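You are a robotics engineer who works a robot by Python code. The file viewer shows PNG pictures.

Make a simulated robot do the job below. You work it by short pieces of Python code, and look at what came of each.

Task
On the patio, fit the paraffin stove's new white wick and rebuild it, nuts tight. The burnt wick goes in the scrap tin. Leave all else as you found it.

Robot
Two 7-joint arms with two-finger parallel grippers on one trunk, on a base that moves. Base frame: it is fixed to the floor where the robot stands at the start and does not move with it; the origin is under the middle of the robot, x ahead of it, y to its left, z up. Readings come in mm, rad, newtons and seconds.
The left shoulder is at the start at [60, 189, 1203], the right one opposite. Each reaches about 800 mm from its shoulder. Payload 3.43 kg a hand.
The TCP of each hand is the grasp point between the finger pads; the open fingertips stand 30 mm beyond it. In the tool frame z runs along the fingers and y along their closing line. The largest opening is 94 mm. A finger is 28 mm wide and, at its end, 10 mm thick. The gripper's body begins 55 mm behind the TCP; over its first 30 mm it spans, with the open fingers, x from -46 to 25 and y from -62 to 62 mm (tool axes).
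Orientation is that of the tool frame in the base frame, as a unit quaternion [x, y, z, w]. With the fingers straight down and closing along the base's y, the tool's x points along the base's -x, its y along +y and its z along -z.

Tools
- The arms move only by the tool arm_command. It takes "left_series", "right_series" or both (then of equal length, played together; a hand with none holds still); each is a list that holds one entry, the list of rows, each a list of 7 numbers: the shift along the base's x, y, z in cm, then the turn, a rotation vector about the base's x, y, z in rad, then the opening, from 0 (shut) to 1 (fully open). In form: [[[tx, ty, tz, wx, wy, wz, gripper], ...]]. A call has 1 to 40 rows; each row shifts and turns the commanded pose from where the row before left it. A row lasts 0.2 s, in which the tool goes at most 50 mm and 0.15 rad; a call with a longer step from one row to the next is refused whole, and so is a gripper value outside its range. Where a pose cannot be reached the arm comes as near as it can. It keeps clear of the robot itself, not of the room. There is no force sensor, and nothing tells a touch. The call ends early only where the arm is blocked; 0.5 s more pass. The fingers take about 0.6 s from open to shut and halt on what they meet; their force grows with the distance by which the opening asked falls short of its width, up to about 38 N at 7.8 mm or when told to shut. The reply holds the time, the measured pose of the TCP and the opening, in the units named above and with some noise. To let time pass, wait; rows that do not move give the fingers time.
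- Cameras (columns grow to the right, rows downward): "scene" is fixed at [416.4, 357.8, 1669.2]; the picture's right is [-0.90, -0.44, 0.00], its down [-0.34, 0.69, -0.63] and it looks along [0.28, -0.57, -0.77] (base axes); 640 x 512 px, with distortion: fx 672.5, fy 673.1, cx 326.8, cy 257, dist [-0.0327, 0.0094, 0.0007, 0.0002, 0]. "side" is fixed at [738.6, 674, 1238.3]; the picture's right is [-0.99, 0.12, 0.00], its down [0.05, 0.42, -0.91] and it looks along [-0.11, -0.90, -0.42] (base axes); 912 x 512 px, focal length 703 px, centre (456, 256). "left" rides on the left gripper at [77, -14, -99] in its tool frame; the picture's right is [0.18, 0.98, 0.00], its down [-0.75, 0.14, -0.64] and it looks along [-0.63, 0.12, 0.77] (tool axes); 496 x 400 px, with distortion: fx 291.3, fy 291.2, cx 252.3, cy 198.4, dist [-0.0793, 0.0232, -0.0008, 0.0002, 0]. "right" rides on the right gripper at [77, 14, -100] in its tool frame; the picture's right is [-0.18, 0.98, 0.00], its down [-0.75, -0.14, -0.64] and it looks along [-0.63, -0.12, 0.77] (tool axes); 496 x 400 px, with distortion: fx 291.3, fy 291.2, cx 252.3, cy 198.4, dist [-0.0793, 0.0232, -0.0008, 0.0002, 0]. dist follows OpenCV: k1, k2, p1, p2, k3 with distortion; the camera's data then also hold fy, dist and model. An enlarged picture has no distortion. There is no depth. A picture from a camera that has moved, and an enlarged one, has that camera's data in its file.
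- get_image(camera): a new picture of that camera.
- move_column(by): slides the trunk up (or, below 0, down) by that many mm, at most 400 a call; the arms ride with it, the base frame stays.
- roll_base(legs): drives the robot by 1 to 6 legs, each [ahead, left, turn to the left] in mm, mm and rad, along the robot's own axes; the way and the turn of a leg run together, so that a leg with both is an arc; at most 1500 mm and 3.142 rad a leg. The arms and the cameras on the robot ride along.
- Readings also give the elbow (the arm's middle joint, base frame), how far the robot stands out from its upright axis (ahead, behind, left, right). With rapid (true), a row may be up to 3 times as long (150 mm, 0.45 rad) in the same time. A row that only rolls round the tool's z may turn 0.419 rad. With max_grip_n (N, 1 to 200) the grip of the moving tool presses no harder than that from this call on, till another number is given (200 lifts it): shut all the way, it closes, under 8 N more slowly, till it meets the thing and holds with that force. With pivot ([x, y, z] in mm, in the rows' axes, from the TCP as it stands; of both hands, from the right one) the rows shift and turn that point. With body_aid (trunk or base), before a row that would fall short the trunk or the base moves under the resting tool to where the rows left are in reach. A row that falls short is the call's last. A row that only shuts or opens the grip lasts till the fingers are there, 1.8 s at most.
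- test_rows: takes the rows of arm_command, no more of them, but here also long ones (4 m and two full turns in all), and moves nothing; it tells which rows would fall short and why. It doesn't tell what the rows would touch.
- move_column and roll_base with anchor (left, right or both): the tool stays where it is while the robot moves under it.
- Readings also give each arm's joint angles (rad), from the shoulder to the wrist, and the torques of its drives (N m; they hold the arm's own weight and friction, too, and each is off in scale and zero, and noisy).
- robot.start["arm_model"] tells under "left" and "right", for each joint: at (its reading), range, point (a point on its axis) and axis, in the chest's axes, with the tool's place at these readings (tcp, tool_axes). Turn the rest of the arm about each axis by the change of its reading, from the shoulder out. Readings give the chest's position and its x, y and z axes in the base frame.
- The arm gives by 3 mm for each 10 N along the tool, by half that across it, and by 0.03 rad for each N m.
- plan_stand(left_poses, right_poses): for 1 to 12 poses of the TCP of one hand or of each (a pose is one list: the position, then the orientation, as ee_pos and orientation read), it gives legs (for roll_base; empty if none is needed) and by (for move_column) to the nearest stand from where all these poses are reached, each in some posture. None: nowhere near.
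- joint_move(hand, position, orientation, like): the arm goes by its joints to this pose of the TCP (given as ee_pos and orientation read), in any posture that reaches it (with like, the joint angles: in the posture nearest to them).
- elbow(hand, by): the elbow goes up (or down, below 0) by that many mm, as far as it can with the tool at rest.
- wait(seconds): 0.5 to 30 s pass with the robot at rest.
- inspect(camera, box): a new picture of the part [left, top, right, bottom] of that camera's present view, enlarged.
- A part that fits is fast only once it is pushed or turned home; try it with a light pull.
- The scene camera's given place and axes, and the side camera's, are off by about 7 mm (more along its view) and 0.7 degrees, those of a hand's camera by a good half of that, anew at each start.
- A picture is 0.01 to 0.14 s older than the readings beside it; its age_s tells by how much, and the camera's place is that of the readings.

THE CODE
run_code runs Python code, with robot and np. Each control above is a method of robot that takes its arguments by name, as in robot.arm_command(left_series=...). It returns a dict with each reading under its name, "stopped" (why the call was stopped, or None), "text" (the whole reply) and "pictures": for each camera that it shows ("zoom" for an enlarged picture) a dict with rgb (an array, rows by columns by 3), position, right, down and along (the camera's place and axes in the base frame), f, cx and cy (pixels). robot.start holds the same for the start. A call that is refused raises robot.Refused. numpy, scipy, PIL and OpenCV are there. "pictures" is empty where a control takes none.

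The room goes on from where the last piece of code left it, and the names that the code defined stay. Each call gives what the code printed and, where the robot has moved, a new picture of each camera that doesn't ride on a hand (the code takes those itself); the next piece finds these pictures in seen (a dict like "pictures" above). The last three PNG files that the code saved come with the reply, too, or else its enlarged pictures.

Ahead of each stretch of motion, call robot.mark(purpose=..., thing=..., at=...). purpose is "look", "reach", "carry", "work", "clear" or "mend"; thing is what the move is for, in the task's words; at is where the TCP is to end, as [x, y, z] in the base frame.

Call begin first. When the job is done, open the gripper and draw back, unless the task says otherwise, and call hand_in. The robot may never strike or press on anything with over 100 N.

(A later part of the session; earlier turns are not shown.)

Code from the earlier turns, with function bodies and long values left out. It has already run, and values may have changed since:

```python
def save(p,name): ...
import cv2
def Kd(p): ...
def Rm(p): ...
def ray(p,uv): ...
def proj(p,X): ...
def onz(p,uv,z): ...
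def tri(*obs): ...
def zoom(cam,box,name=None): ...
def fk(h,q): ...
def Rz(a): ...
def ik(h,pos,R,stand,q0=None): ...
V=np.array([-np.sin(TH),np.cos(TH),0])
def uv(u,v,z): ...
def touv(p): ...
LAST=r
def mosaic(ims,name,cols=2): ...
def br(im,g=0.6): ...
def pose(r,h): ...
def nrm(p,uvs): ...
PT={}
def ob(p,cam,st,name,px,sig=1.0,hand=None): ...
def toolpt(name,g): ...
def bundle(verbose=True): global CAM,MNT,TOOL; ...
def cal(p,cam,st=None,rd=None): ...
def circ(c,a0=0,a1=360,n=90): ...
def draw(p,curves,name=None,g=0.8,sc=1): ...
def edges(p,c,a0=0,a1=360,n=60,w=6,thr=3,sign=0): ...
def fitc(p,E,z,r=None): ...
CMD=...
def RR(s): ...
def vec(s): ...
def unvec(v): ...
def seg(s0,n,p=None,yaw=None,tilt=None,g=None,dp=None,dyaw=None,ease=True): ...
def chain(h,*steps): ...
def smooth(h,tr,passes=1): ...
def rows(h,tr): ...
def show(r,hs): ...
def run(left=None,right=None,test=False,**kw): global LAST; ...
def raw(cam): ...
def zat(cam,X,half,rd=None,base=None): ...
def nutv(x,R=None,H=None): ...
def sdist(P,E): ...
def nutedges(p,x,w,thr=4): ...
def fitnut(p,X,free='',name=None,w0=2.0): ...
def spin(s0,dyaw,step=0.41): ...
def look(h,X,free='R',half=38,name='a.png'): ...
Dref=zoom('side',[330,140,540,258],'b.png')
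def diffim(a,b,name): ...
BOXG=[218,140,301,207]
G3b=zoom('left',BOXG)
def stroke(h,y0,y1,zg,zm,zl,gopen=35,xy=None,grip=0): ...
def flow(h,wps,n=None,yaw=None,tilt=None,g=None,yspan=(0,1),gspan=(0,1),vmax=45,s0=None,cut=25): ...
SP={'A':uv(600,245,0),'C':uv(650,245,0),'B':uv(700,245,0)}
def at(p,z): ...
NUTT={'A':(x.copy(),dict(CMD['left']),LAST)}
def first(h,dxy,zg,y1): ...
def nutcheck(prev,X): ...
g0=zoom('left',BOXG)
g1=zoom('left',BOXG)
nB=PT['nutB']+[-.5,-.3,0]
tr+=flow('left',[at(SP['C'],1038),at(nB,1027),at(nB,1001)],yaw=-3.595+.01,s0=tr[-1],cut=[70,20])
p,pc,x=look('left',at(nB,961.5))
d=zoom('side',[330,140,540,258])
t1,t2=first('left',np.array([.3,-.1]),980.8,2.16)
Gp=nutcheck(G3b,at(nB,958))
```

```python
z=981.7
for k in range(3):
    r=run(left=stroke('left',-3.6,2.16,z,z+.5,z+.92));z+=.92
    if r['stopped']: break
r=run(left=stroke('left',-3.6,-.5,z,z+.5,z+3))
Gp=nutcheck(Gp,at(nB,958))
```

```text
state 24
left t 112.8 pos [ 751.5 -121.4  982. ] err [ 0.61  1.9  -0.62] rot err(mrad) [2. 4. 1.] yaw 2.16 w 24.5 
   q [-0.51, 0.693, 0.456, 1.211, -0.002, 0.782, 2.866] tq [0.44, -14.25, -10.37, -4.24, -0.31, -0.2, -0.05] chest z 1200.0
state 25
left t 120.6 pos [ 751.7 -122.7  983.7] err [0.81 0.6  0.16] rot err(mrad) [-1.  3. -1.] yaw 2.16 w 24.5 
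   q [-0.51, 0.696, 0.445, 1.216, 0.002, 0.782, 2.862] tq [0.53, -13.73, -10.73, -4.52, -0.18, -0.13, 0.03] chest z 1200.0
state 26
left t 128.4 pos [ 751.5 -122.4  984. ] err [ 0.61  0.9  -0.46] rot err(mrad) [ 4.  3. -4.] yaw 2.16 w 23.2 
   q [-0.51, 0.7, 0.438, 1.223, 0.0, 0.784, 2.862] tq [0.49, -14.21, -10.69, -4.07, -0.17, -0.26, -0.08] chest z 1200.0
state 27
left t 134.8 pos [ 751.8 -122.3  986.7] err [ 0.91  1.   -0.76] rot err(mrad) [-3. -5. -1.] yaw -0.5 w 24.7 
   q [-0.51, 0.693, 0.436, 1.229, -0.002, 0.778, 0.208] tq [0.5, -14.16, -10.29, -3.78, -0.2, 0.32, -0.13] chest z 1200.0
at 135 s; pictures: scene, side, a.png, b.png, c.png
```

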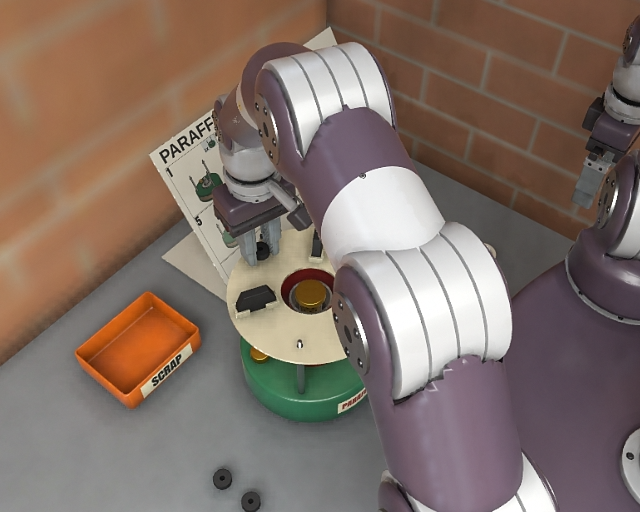

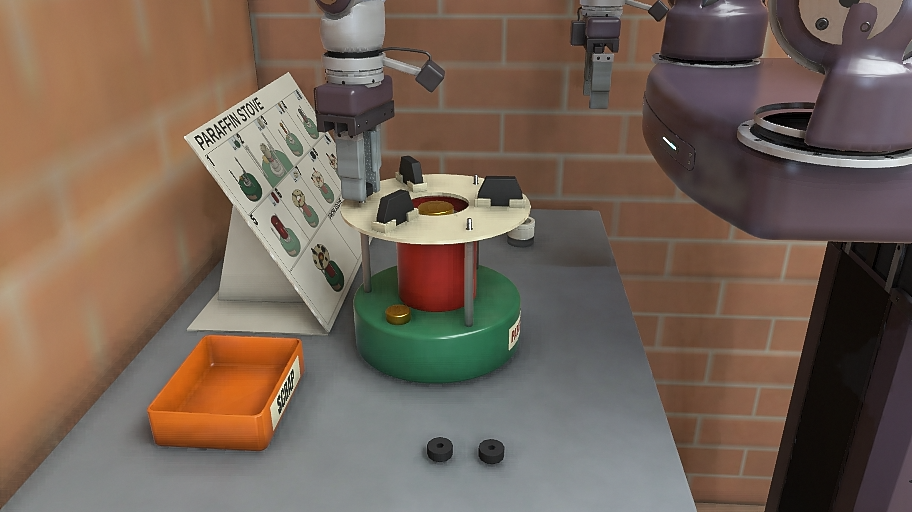

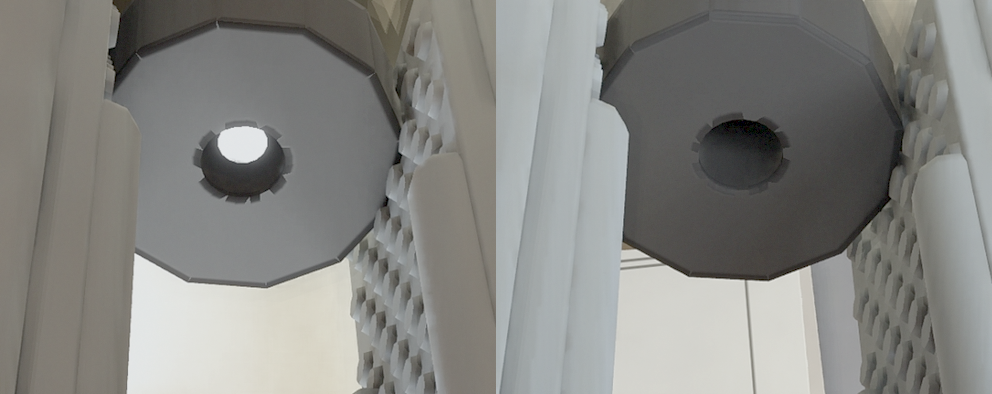

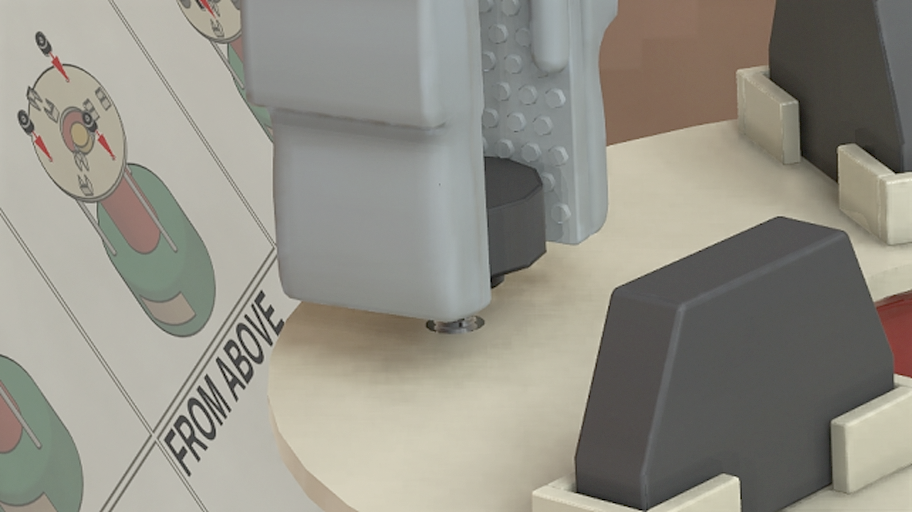

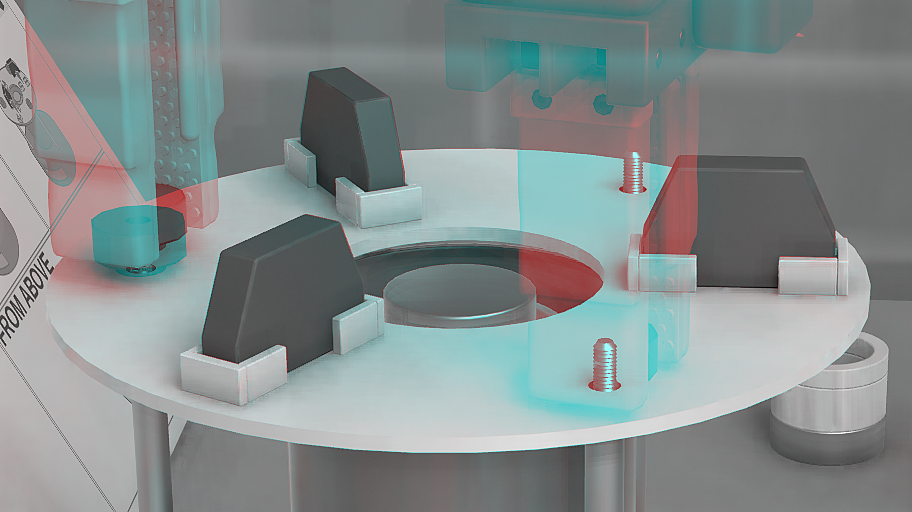

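```python
tr=seg(CMD['left'],1,dp=[0,0,9])
tr+=flow('left',[at(tr[-1]['p'],1028),at(SP['B'],1030),at(SP['B'],792.6)],yaw=-.453,s0=tr[-1],cut=[15,70])
print(len(tr));run(left=tr,test=True)
robot.mark(purpose='carry',thing='far nut',at=list(tr[-1]['p']))
r=run(left=tr)
g0=zoom('left',BOXG)
robot.mark(purpose='clear',thing='far nut',at=list(CMD['left']['p']))
r=run(left=chain('left',dict(n=1,g=42)))
g1=zoom('left',BOXG);mosaic([br(g0['rgb'],.5),br(g1['rgb'],.5)],'b.png')
p,pc,x=look('left',at(SP['B'],773.6),name='c.png');NUTT['B']=(x.copy(),dict(CMD['left']),LAST)
```

```text
15
every row is in reach
state 28
left t 138.3 pos [733.6 108.4 792. ] err [-0.29  1.48 -0.6 ] rot err(mrad) [-1.  6. -5.] yaw -0.453 w 24.5 
   q [-0.023, 0.862, 0.771, 1.347, 0.016, 0.162, -0.257] tq [0.22, -12.86, -8.34, -2.1, -0.18, -0.15, 0.0] chest z 1201.9
state 29
left t 138.9 pos [735.9 108.3 792.3] err [ 2.01  1.38 -0.3 ] rot err(mrad) [ 1.  6. -5.] yaw -0.453 w 42.4 
   q [-0.024, 0.866, 0.77, 1.344, 0.012, 0.164, -0.253] tq [0.79, -12.28, -7.81, -2.13, -0.07, -0.18, -0.06] chest z 1201.9
nut [734.61 109.01 773.6    0.43] {'R': np.float64(13.04), 'H': np.float64(10.0), 'res': 0.006, 'n': 197, 'deg': np.float64(24.9)} rel to TCP (base axes) [ -1.29   0.71 -18.7 ] tool axes [ 1.37  0.09 18.71]
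at 139 s; pictures: scene, side, b.png, c.png
```

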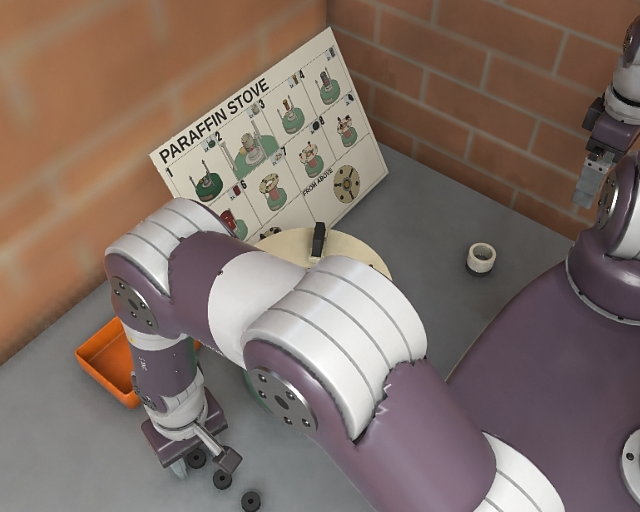

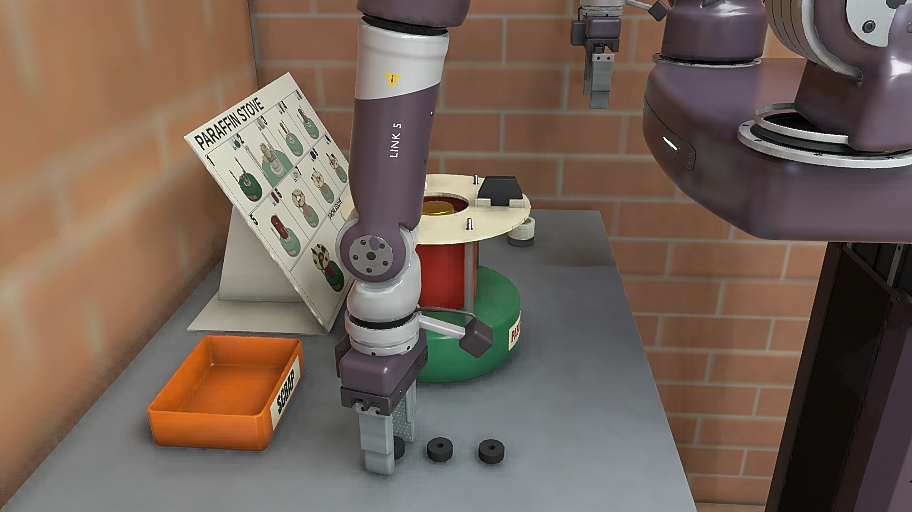

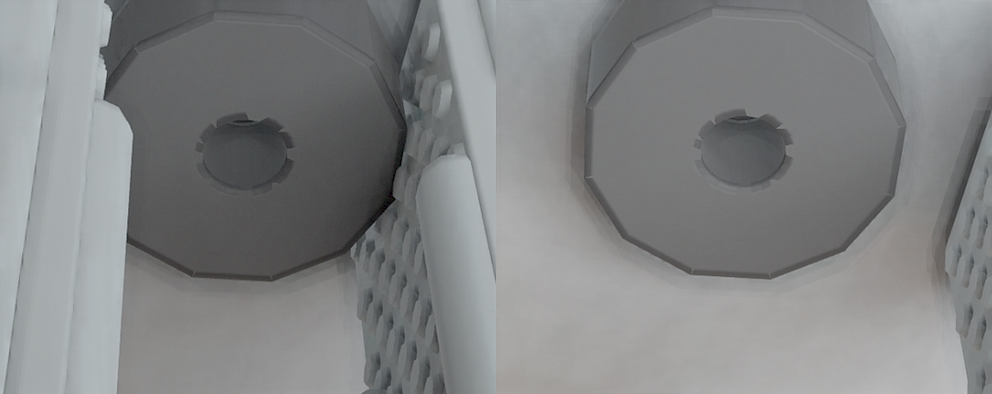

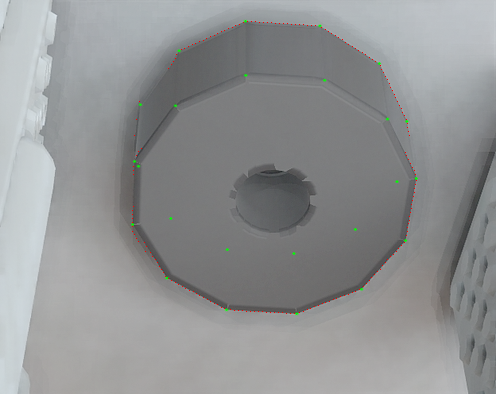

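```python
CEN=np.array([665.0,-106.4,0]);aA=np.radians(108.9);eA=np.array([np.cos(aA),np.sin(aA),0])
gp=CEN+74.1*eA
tr=seg(CMD['left'],1,dp=[0,0,18])
tr+=flow('left',[at(SP['B'],1035),at(gp,1030),at(gp,998)],yaw=aA-np.pi/2,g=80,gspan=(.2,.7),s0=tr[-1],cut=[70,22])
print(len(tr))
robot.mark(purpose='reach',thing='top plate',at=list(at(gp,964.5)))
r=run(left=tr)
P30=raw('left');rd=pose(r,'left');pc=cal(P30,'left',rd=rd)
cs=[circ(np.r_[CEN[:2],947.6,111.5]),circ(np.r_[CEN[:2],947.6,39.3]),circ(np.r_[CEN[:2],943.3,21],n=40),circ(np.r_[CEN[:2],931,30],n=50)]
draw(pc,cs,'a.png',sc=2)
D30=zoom('side',[330,110,560,239],'b.png');S30=zoom('scene',[215,215,400,363],'c.png')
```

```text
13
state 30
left t 142.1 pos [641.5 -35.2 998.9] err [0.5 1.1 0.9] rot err(mrad) [ 2.  0. -0.] yaw 0.33 w 80.5 
   q [-0.525, 0.23, 0.66, 1.778, -0.003, 0.475, 1.054] tq [0.32, -9.35, -9.76, -3.34, -0.07, -0.3, -0.08] chest z 1201.9
at 142 s; pictures: scene, side, a.png, b.png, c.png
```

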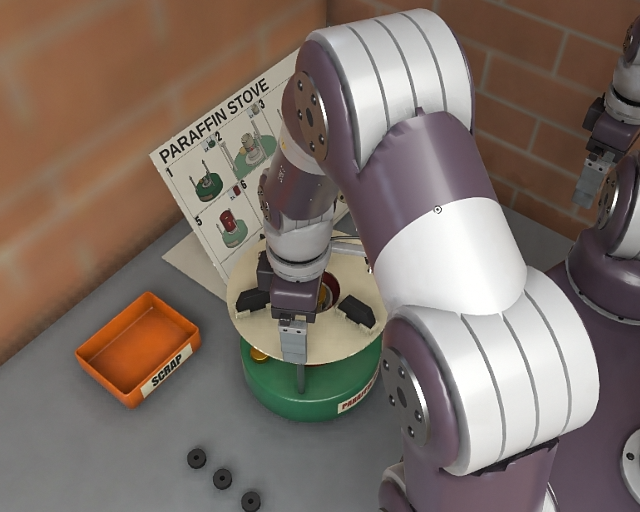

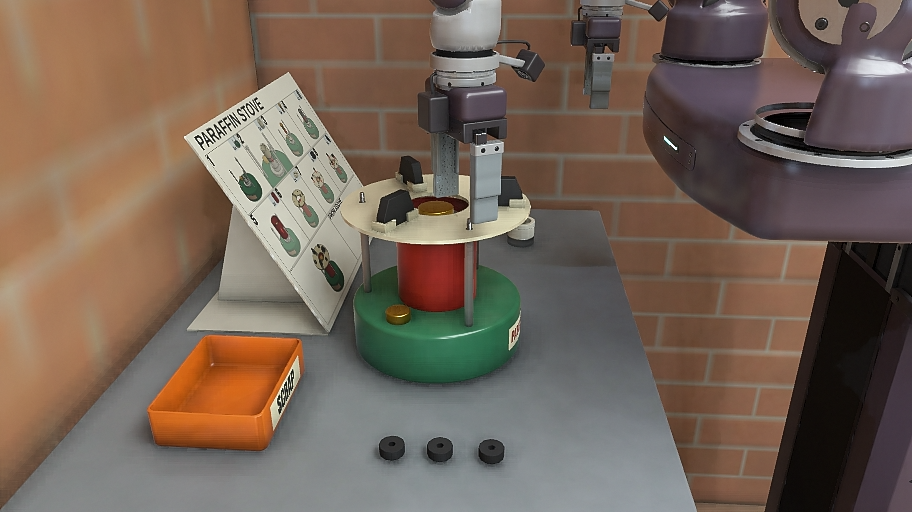

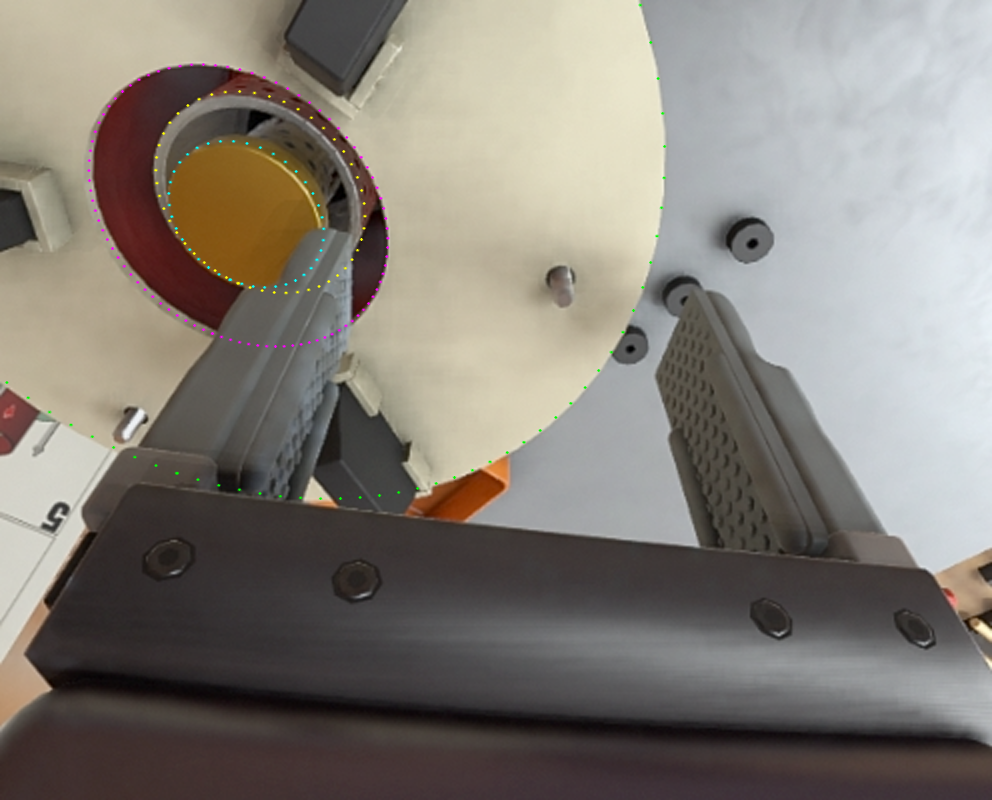

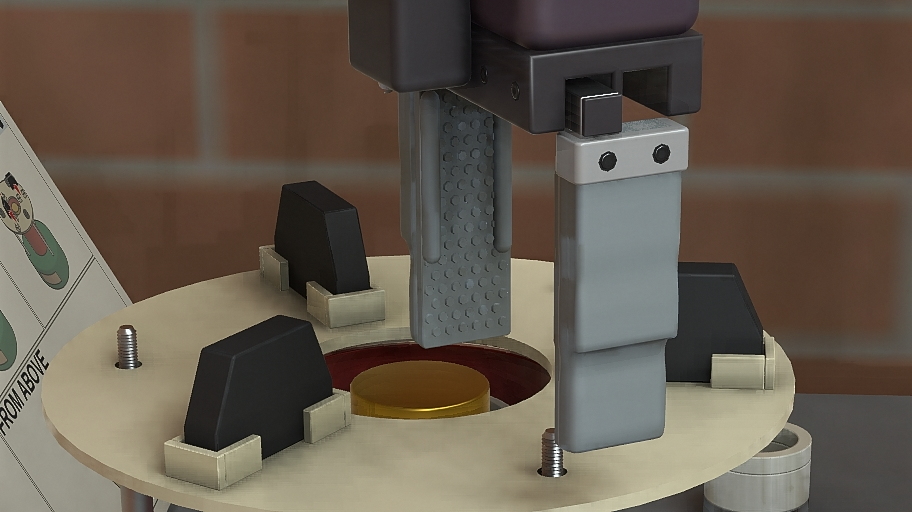

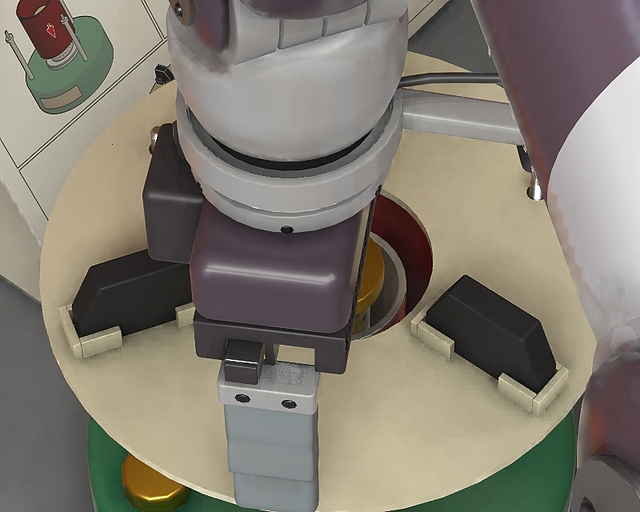

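```python
Za=zoom('left',[20,10,240,187]);Zb=zoom('left',[170,0,420,260])
pa=cal(Za,'left',rd=rd);pb=cal(Zb,'left',rd=rd)
def cf(p,c,a0,a1,w=7,sign=0,r=None,im=None):
    E=edges(p,c,a0,a1,w=w,sign=sign);x,res,n=fitc(p,E,c[2],r)
    E=edges(p,x,a0,a1,w=3,sign=sign);x,res,n=fitc(p,E,c[2],r)
    if im is not None:
        for e in E: cv2.circle(im,(int(round(e[0])),int(round(e[1]))),1,(255,0,0),-1)
    return x,res,n,E
def rel(x,rd): return rd[1].T@(x[:3]-rd[0])
ia=br(Za['rgb']);ib=br(Zb['rgb'])
for n,p,im,c,a0,a1,sg in [('hole top',pa,ia,np.r_[CEN[:2],947.6,39.3],80,230,1),('hole bottom',pa,ia,np.r_[CEN[:2],943.6,39.3],-100,10,1),('rim',pb,ib,np.r_[CEN[:2],947.6,111.5],65,135,-1),('cap',pa,ia,np.r_[CEN[:2],942.8,21],-130,30,0),('sleeve',pa,ia,np.r_[CEN[:2],931,30],-130,240,-1)]:
    x,res,k,E=cf(p,c,a0,a1,im=im,sign=sg);X=np.array([rel(onz(p,e,c[2]),rd) for e in E]);print(n,x,res,k,'rel',rel(x,rd),'max y',X[:,1].max().round(2))
mosaic([ia,ib],'a.png')
for p,cam,st,h,l in [(D30,'side','30','left',[('fs:-1:1:80.5',(607.5,160.5)),('fs:1:1:80.5',(661,153.5)),('tip:-1:-1:80.5',(423,348)),('tip:1:-1:80.5',(510,337))]),(S30,'scene','30','left',[('fs:-1:1:80.5',(242.5,398.5)),('fs:1:1:80.5',(289,404.5))])]:
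    for n,px in l: ob(p,cam,st,n,px,1.5,h)
PT['holeA']=np.array([636.5,-23,947.6]);print(tri((cal(D30,'side'),(552,472)),(pc,(560/2-.25,276/2-.25))))
```

```text
hole top [ 666.02 -106.59  947.6    40.01] 0.05 60 rel [ -0.07 -75.59  51.15] max y -35.51
hole bottom [ 666.11 -106.74  943.6    39.99] 0.01 55 rel [ -0.11 -75.76  55.15] max y -88.22
rim [ 665.78 -106.28  947.6   111.98] 0.06 60 rel [  0.05 -75.21  51.15] max y 36.97
cap [ 666.23 -106.9   942.8    20.88] 0.11 60 rel [ -0.17 -75.95  55.95] max y -72.17
sleeve [ 666.2  -106.97  931.     29.8 ] 0.05 49 rel [ -0.12 -76.03  67.75] max y -45.8
(array([636.99, -23.29, 947.15]), [0.1, 0.1])
at 142 s; pictures: a.png
```

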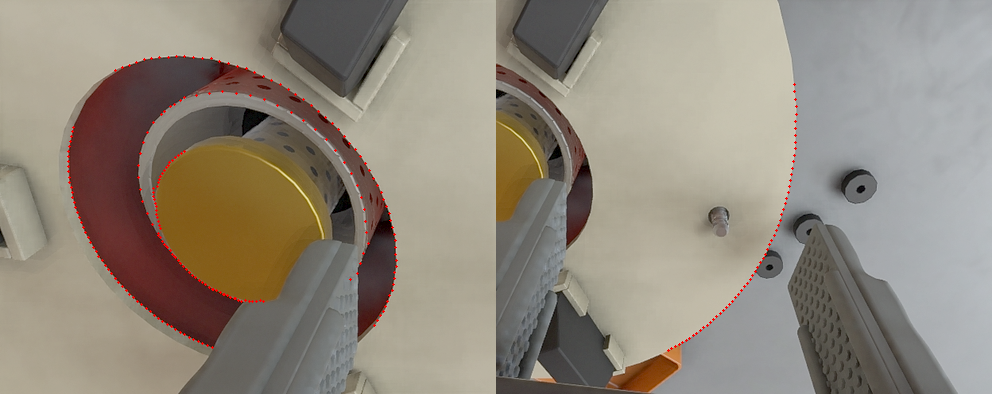

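```python
tr=chain('left',dict(n=1,dp=-.7*eA+[0,0,-5]),dict(n=4,dp=[0,0,-28.8]),dict(n=1,g=0))
r=run(left=tr)
PL_CMD=dict(CMD['left']);PL_RD=r
BOXP1=[20,20,260,213];BOXP2=[220,60,420,221]
PLa=zoom('left',BOXP1);PLb=zoom('left',BOXP2);PLraw=raw('left')
Dp0=zoom('side',[330,140,540,258]);Sp0=zoom('scene',[215,215,400,363])
robot.mark(purpose='carry',thing='top plate',at=list(uv(470,480,822)))
r=run(left=chain('left',dict(n=4,dp=[0,0,7],ease=False)))
Dp1=zoom('side',[330,140,540,258],'b.png');a=zoom('left',BOXP1);b=zoom('left',BOXP2)
mosaic([br(q['rgb']) for q in(PLa,PLb,a,b)],'a.png');diffim(Dp0,Dp1,'c.png')
```

```text
state 31
left t 144.0 pos [640.6 -36.8 964.8] err [-0.62  0.16  0.6 ] rot err(mrad) [ 4.  3. -3.] yaw 0.33 w 73.9 
   q [-0.527, 0.311, 0.7, 1.74, -0.003, 0.393, 1.056] tq [0.04, -9.6, -10.21, -3.98, -0.19, -0.12, 0.28] chest z 1201.9
state 32
left t 145.3 pos [640.9 -36.4 968.4] err [-0.32  0.56 -2.8 ] rot err(mrad) [19.  7.  2.] yaw 0.33 w 73.9 
   q [-0.532, 0.307, 0.688, 1.74, -0.024, 0.426, 1.08] tq [0.57, -12.65, -11.95, -4.34, 0.08, -0.76, -0.13] chest z 1201.9
at 145 s; pictures: scene, side, b.png, a.png, c.png
```

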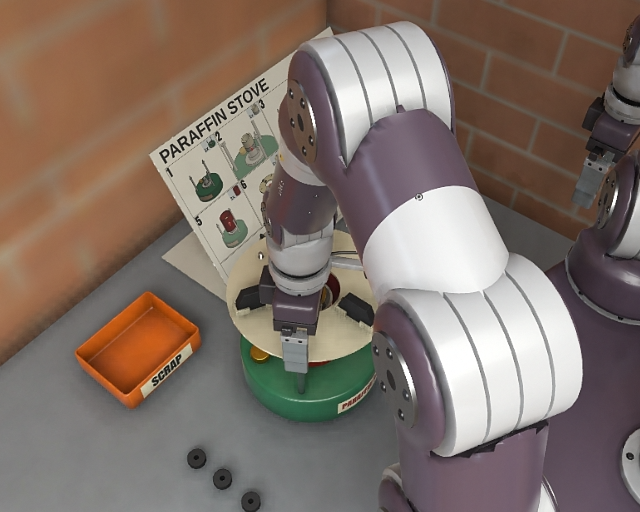

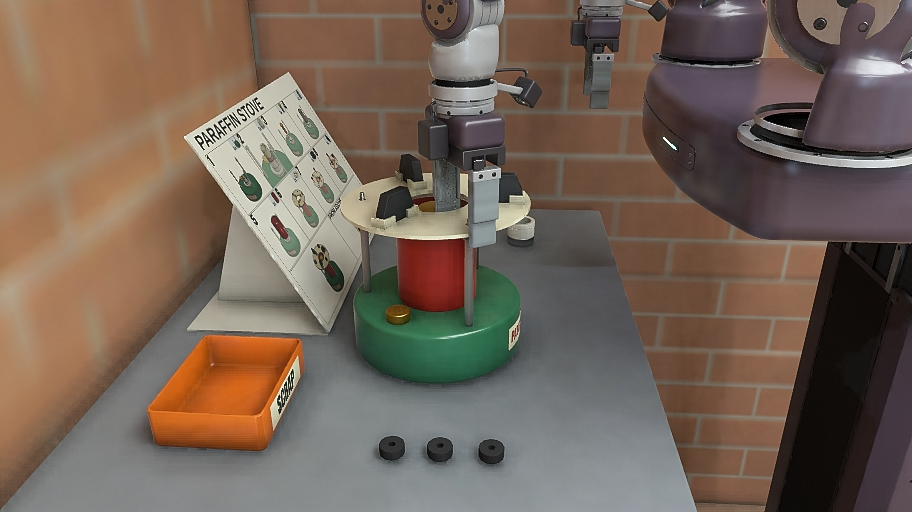

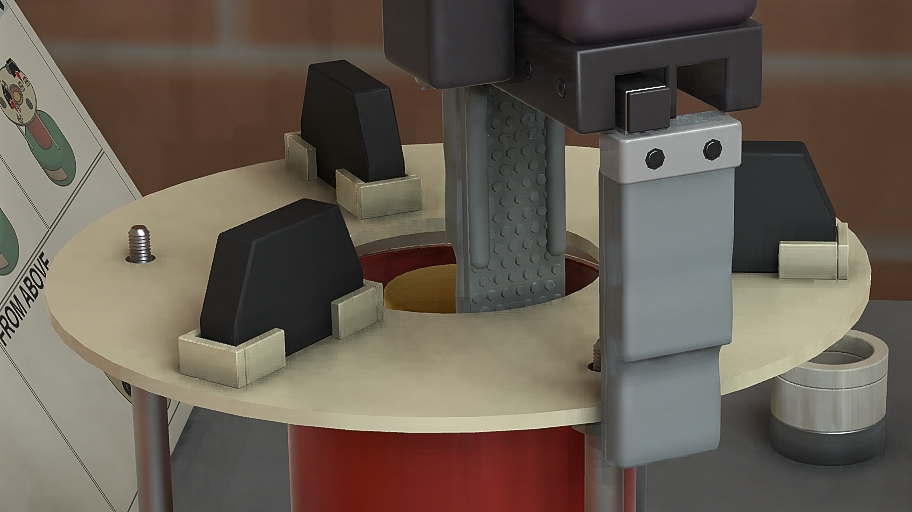

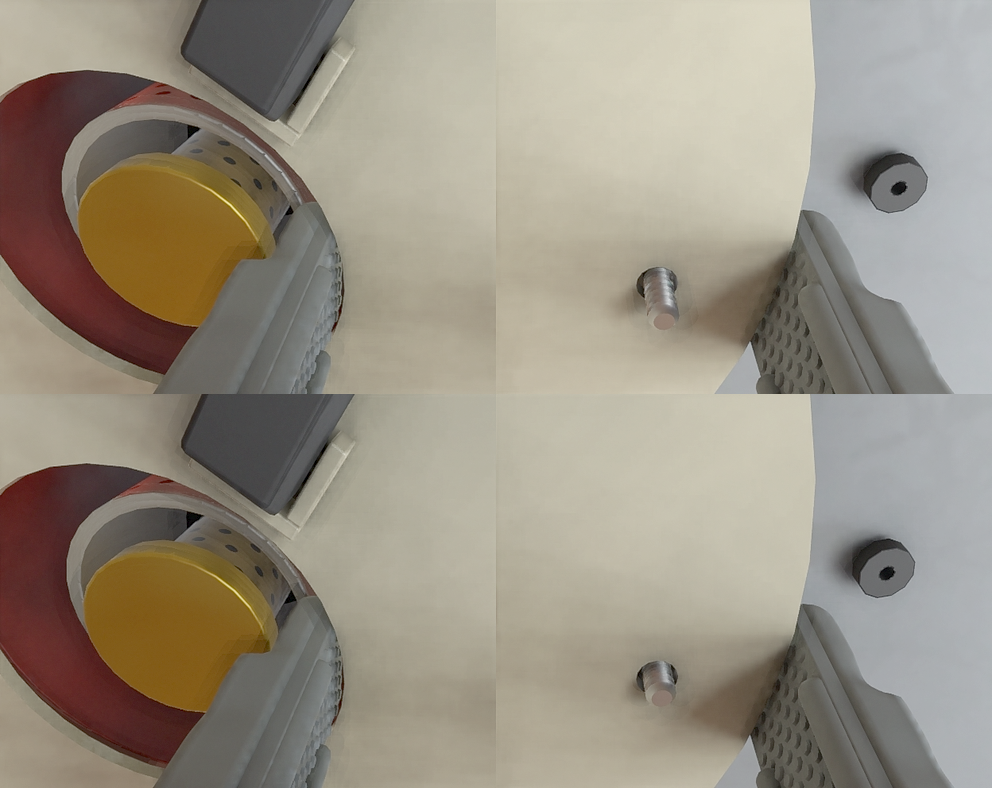

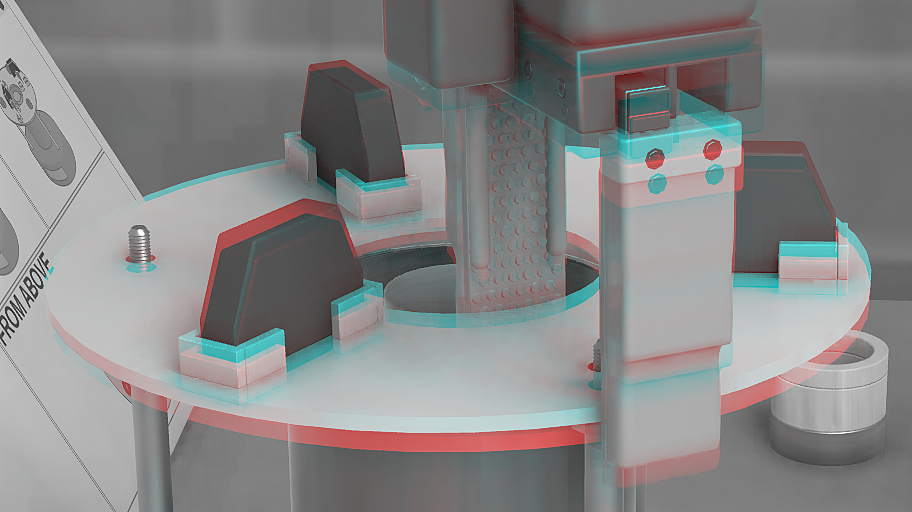

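```python
PTILT=np.array([-.016,-.0055,0])
tr=chain('left',dict(n=1,dp=[0,0,2],tilt=PTILT),dict(n=4,dp=[0,0,14],ease=False))
r=run(left=tr)
Dp2=zoom('side',[330,130,540,248],'b.png');a=zoom('left',BOXP1);b=zoom('left',BOXP2)
mosaic([br(q['rgb']) for q in(PLa,PLb,a,b)],'a.png')
PARK=uv(475,480,824)
trp=flow('left',[at(CMD['left']['p'],1022),uv(560,370,1022),at(PARK,900),PARK],vmax=32,cut=[18,70,40])
print(len(trp));run(left=trp,test=True)
```

```text
state 33
left t 147.1 pos [641.1 -37.  987.3] err [-0.12 -0.04  0.1 ] rot err(mrad) [ 1. -3. -3.] yaw 0.33 w 73.9 
   q [-0.524, 0.248, 0.677, 1.777, 0.016, 0.426, 1.033] tq [0.47, -11.47, -12.26, -4.9, 0.16, -0.76, -0.14] chest z 1201.9
21
every row is in reach
at 147 s; pictures: scene, side, b.png, a.png
```

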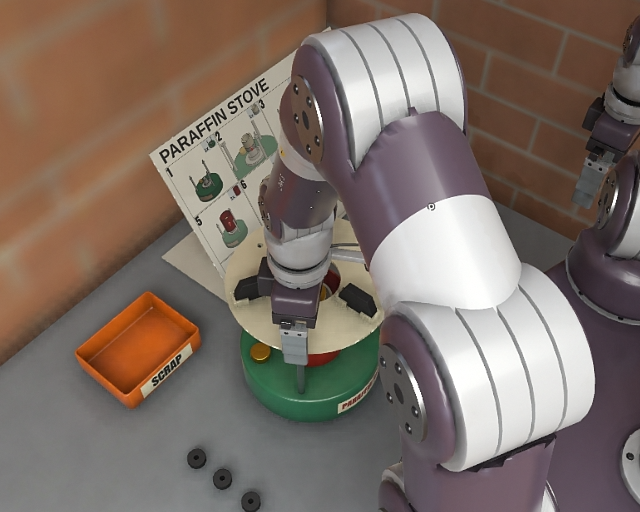

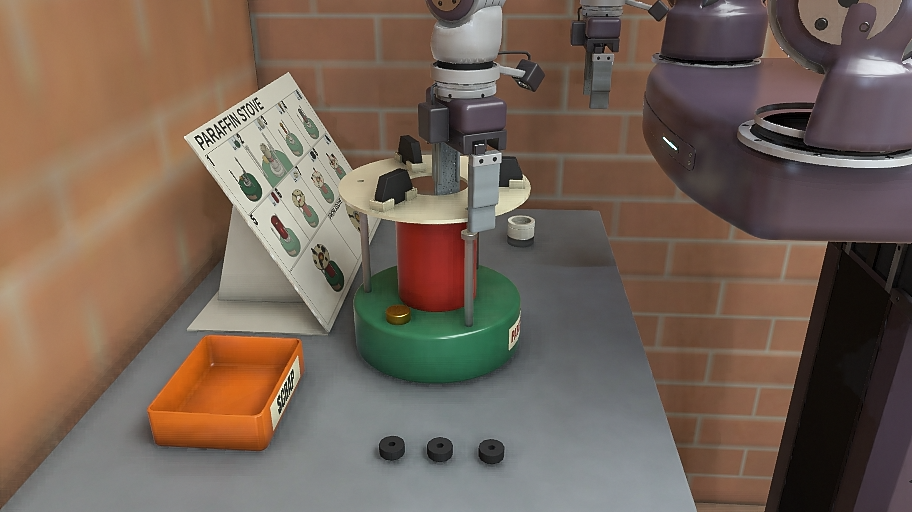

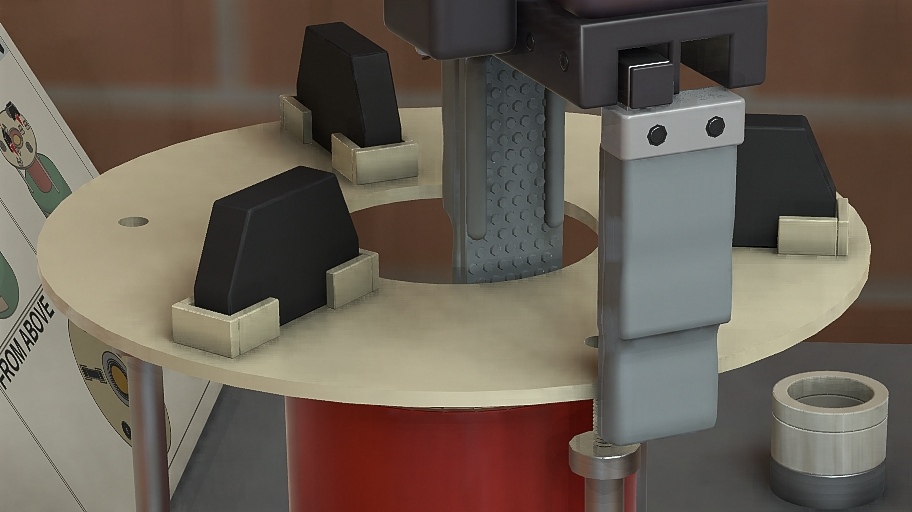

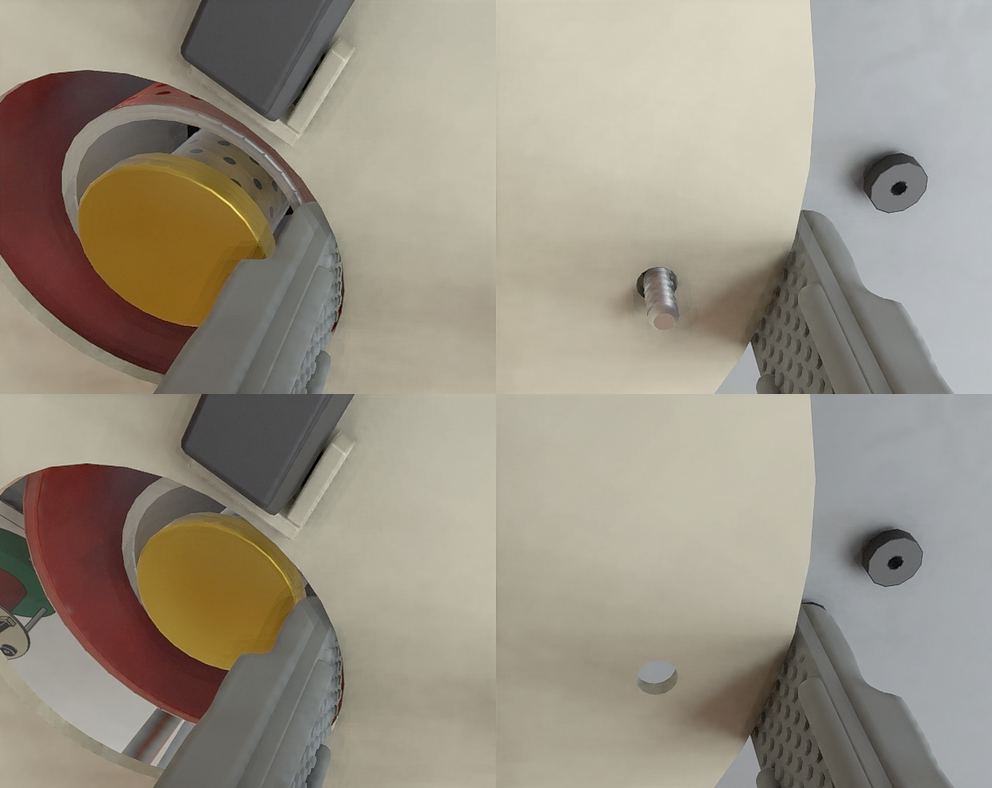

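```python
PL33=dict(CMD['left']);PL33r=LAST;PL33img=(a,b,Dp2,raw('left'))
trp=flow('left',[at(CMD['left']['p'],1022),uv(605,400,1022),uv(590,470,855),PARK],vmax=34,cut=[18,70,50])
cg=CEN-46*V
trr=seg(CMD['right'],8)+flow('right',[uv(640,-250,1030),at(cg,1030),at(cg,1005)],n=len(trp)-8,g=14,cut=[120,20])
print(len(trp),len(trr));run(left=trp,right=trr,test=True)
r=run(left=trp,right=trr)
R34=raw('right');rd=pose(r,'right');pc=cal(R34,'right',rd=rd)
cs=[circ(np.r_[CEN[:2],942,48.5]),circ(np.r_[CEN[:2],942,45.5]),circ(np.r_[CEN[:2],943.3,21],n=40),circ(np.r_[CEN[:2],931,30],n=50)]
draw(pc,cs,'a.png',sc=2)
D34=zoom('side',[330,110,560,239],'b.png');S34=zoom('scene',[235,205,400,357],'c.png')
```

```text
21 21
every row is in reach
state 34
left t 152.4 pos [557.4 380.4 824. ] err [-0.47 -0.14  0.  ] rot err(mrad) [-1. -3. -3.] yaw 0.33 w 73.9 
   q [1.066, 0.37, 1.299, 1.431, 0.344, 0.051, -0.887] tq [0.61, -9.71, -8.99, -1.55, -0.1, 0.21, -0.06] chest z 1200.7
right t 152.4 pos [ 655.9 -151.5 1003.8] err [-0.32  0.05 -1.2 ] rot err(mrad) [ 0.  2. -1.] yaw -0.195 w 14.1 
   q [-0.286, 0.251, 0.614, 1.782, 0.009, 0.496, 0.279] tq [0.61, -10.47, -8.1, -2.17, 0.13, -0.33, -0.07] chest z 1200.7
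at 152 s; pictures: scene, side, a.png, b.png, c.png
```

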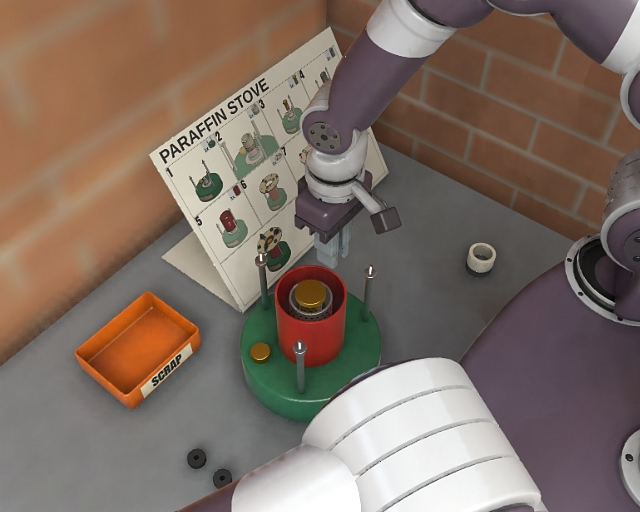

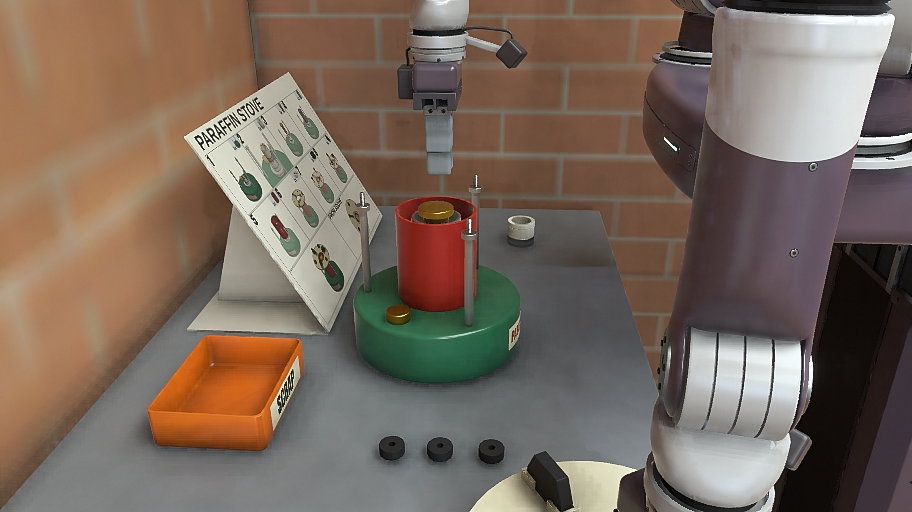

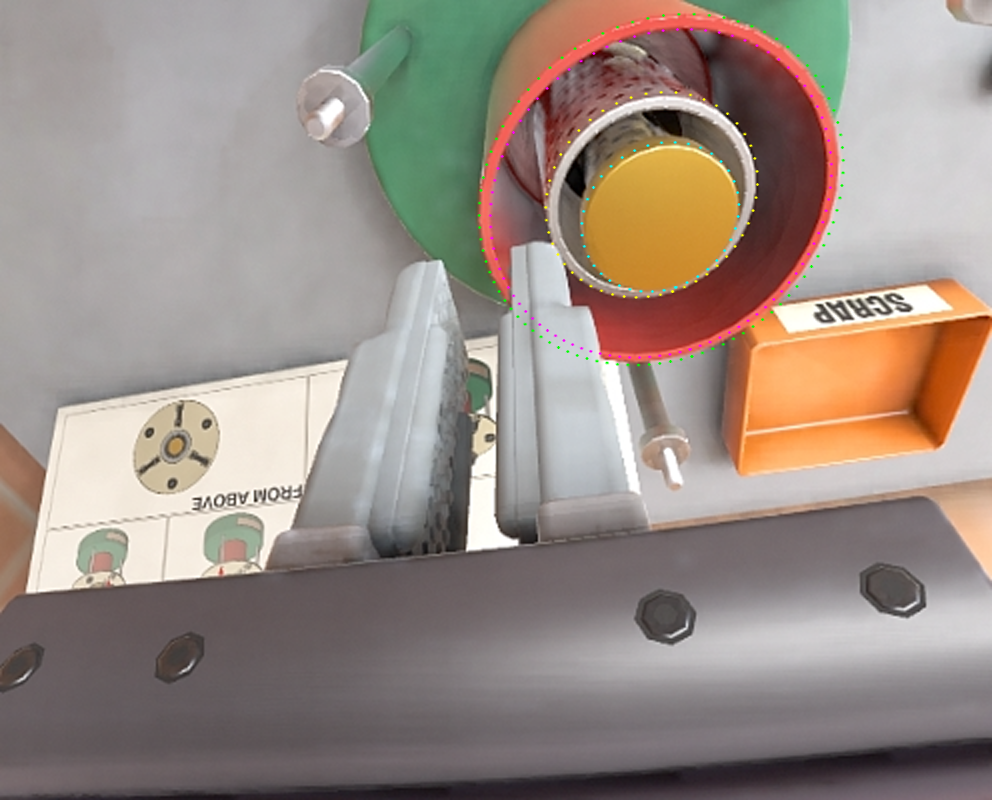

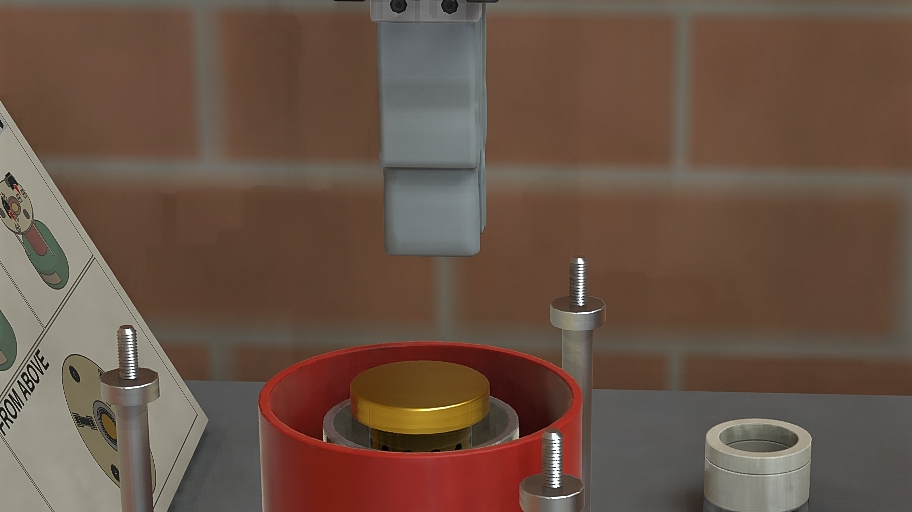

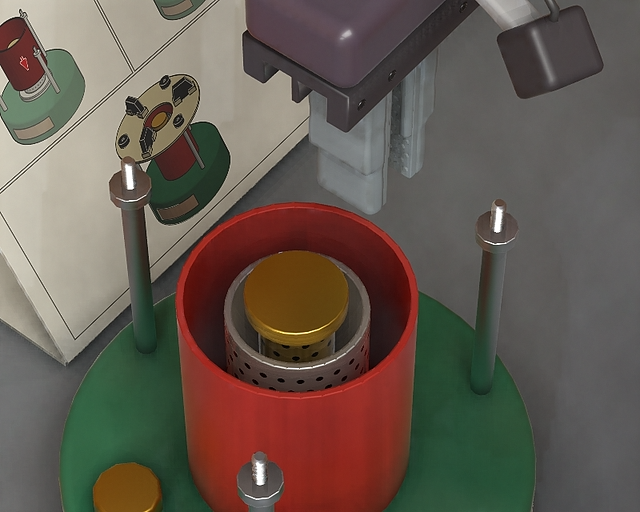

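```python
Ra=zoom('right',[220,0,450,184]);Rs=zat('right',[607,-172.5,950],34)
Dz=zoom('side',[380,180,490,242]);Sz=zoom('scene',[258,252,364,337])
LPK=(zoom('left',BOXP1),zoom('left',BOXP2))
pr=cal(Ra,'right',rd=rd);pd=cal(Dz,'side');ps=cal(Sz,'scene')
cs=[circ(np.r_[CEN[:2],941.5,48.5]),circ(np.r_[CEN[:2],941.5,45.5]),circ(np.r_[CEN[:2],943.3,21],n=40),circ(np.r_[CEN[:2],931,30],n=50)]
draw(pr,cs,'a.png',sc=2);draw(pd,cs,'b.png');draw(ps,cs,'c.png',sc=1.5);
```

```text
at 152 s; pictures: a.png, b.png, c.png
```

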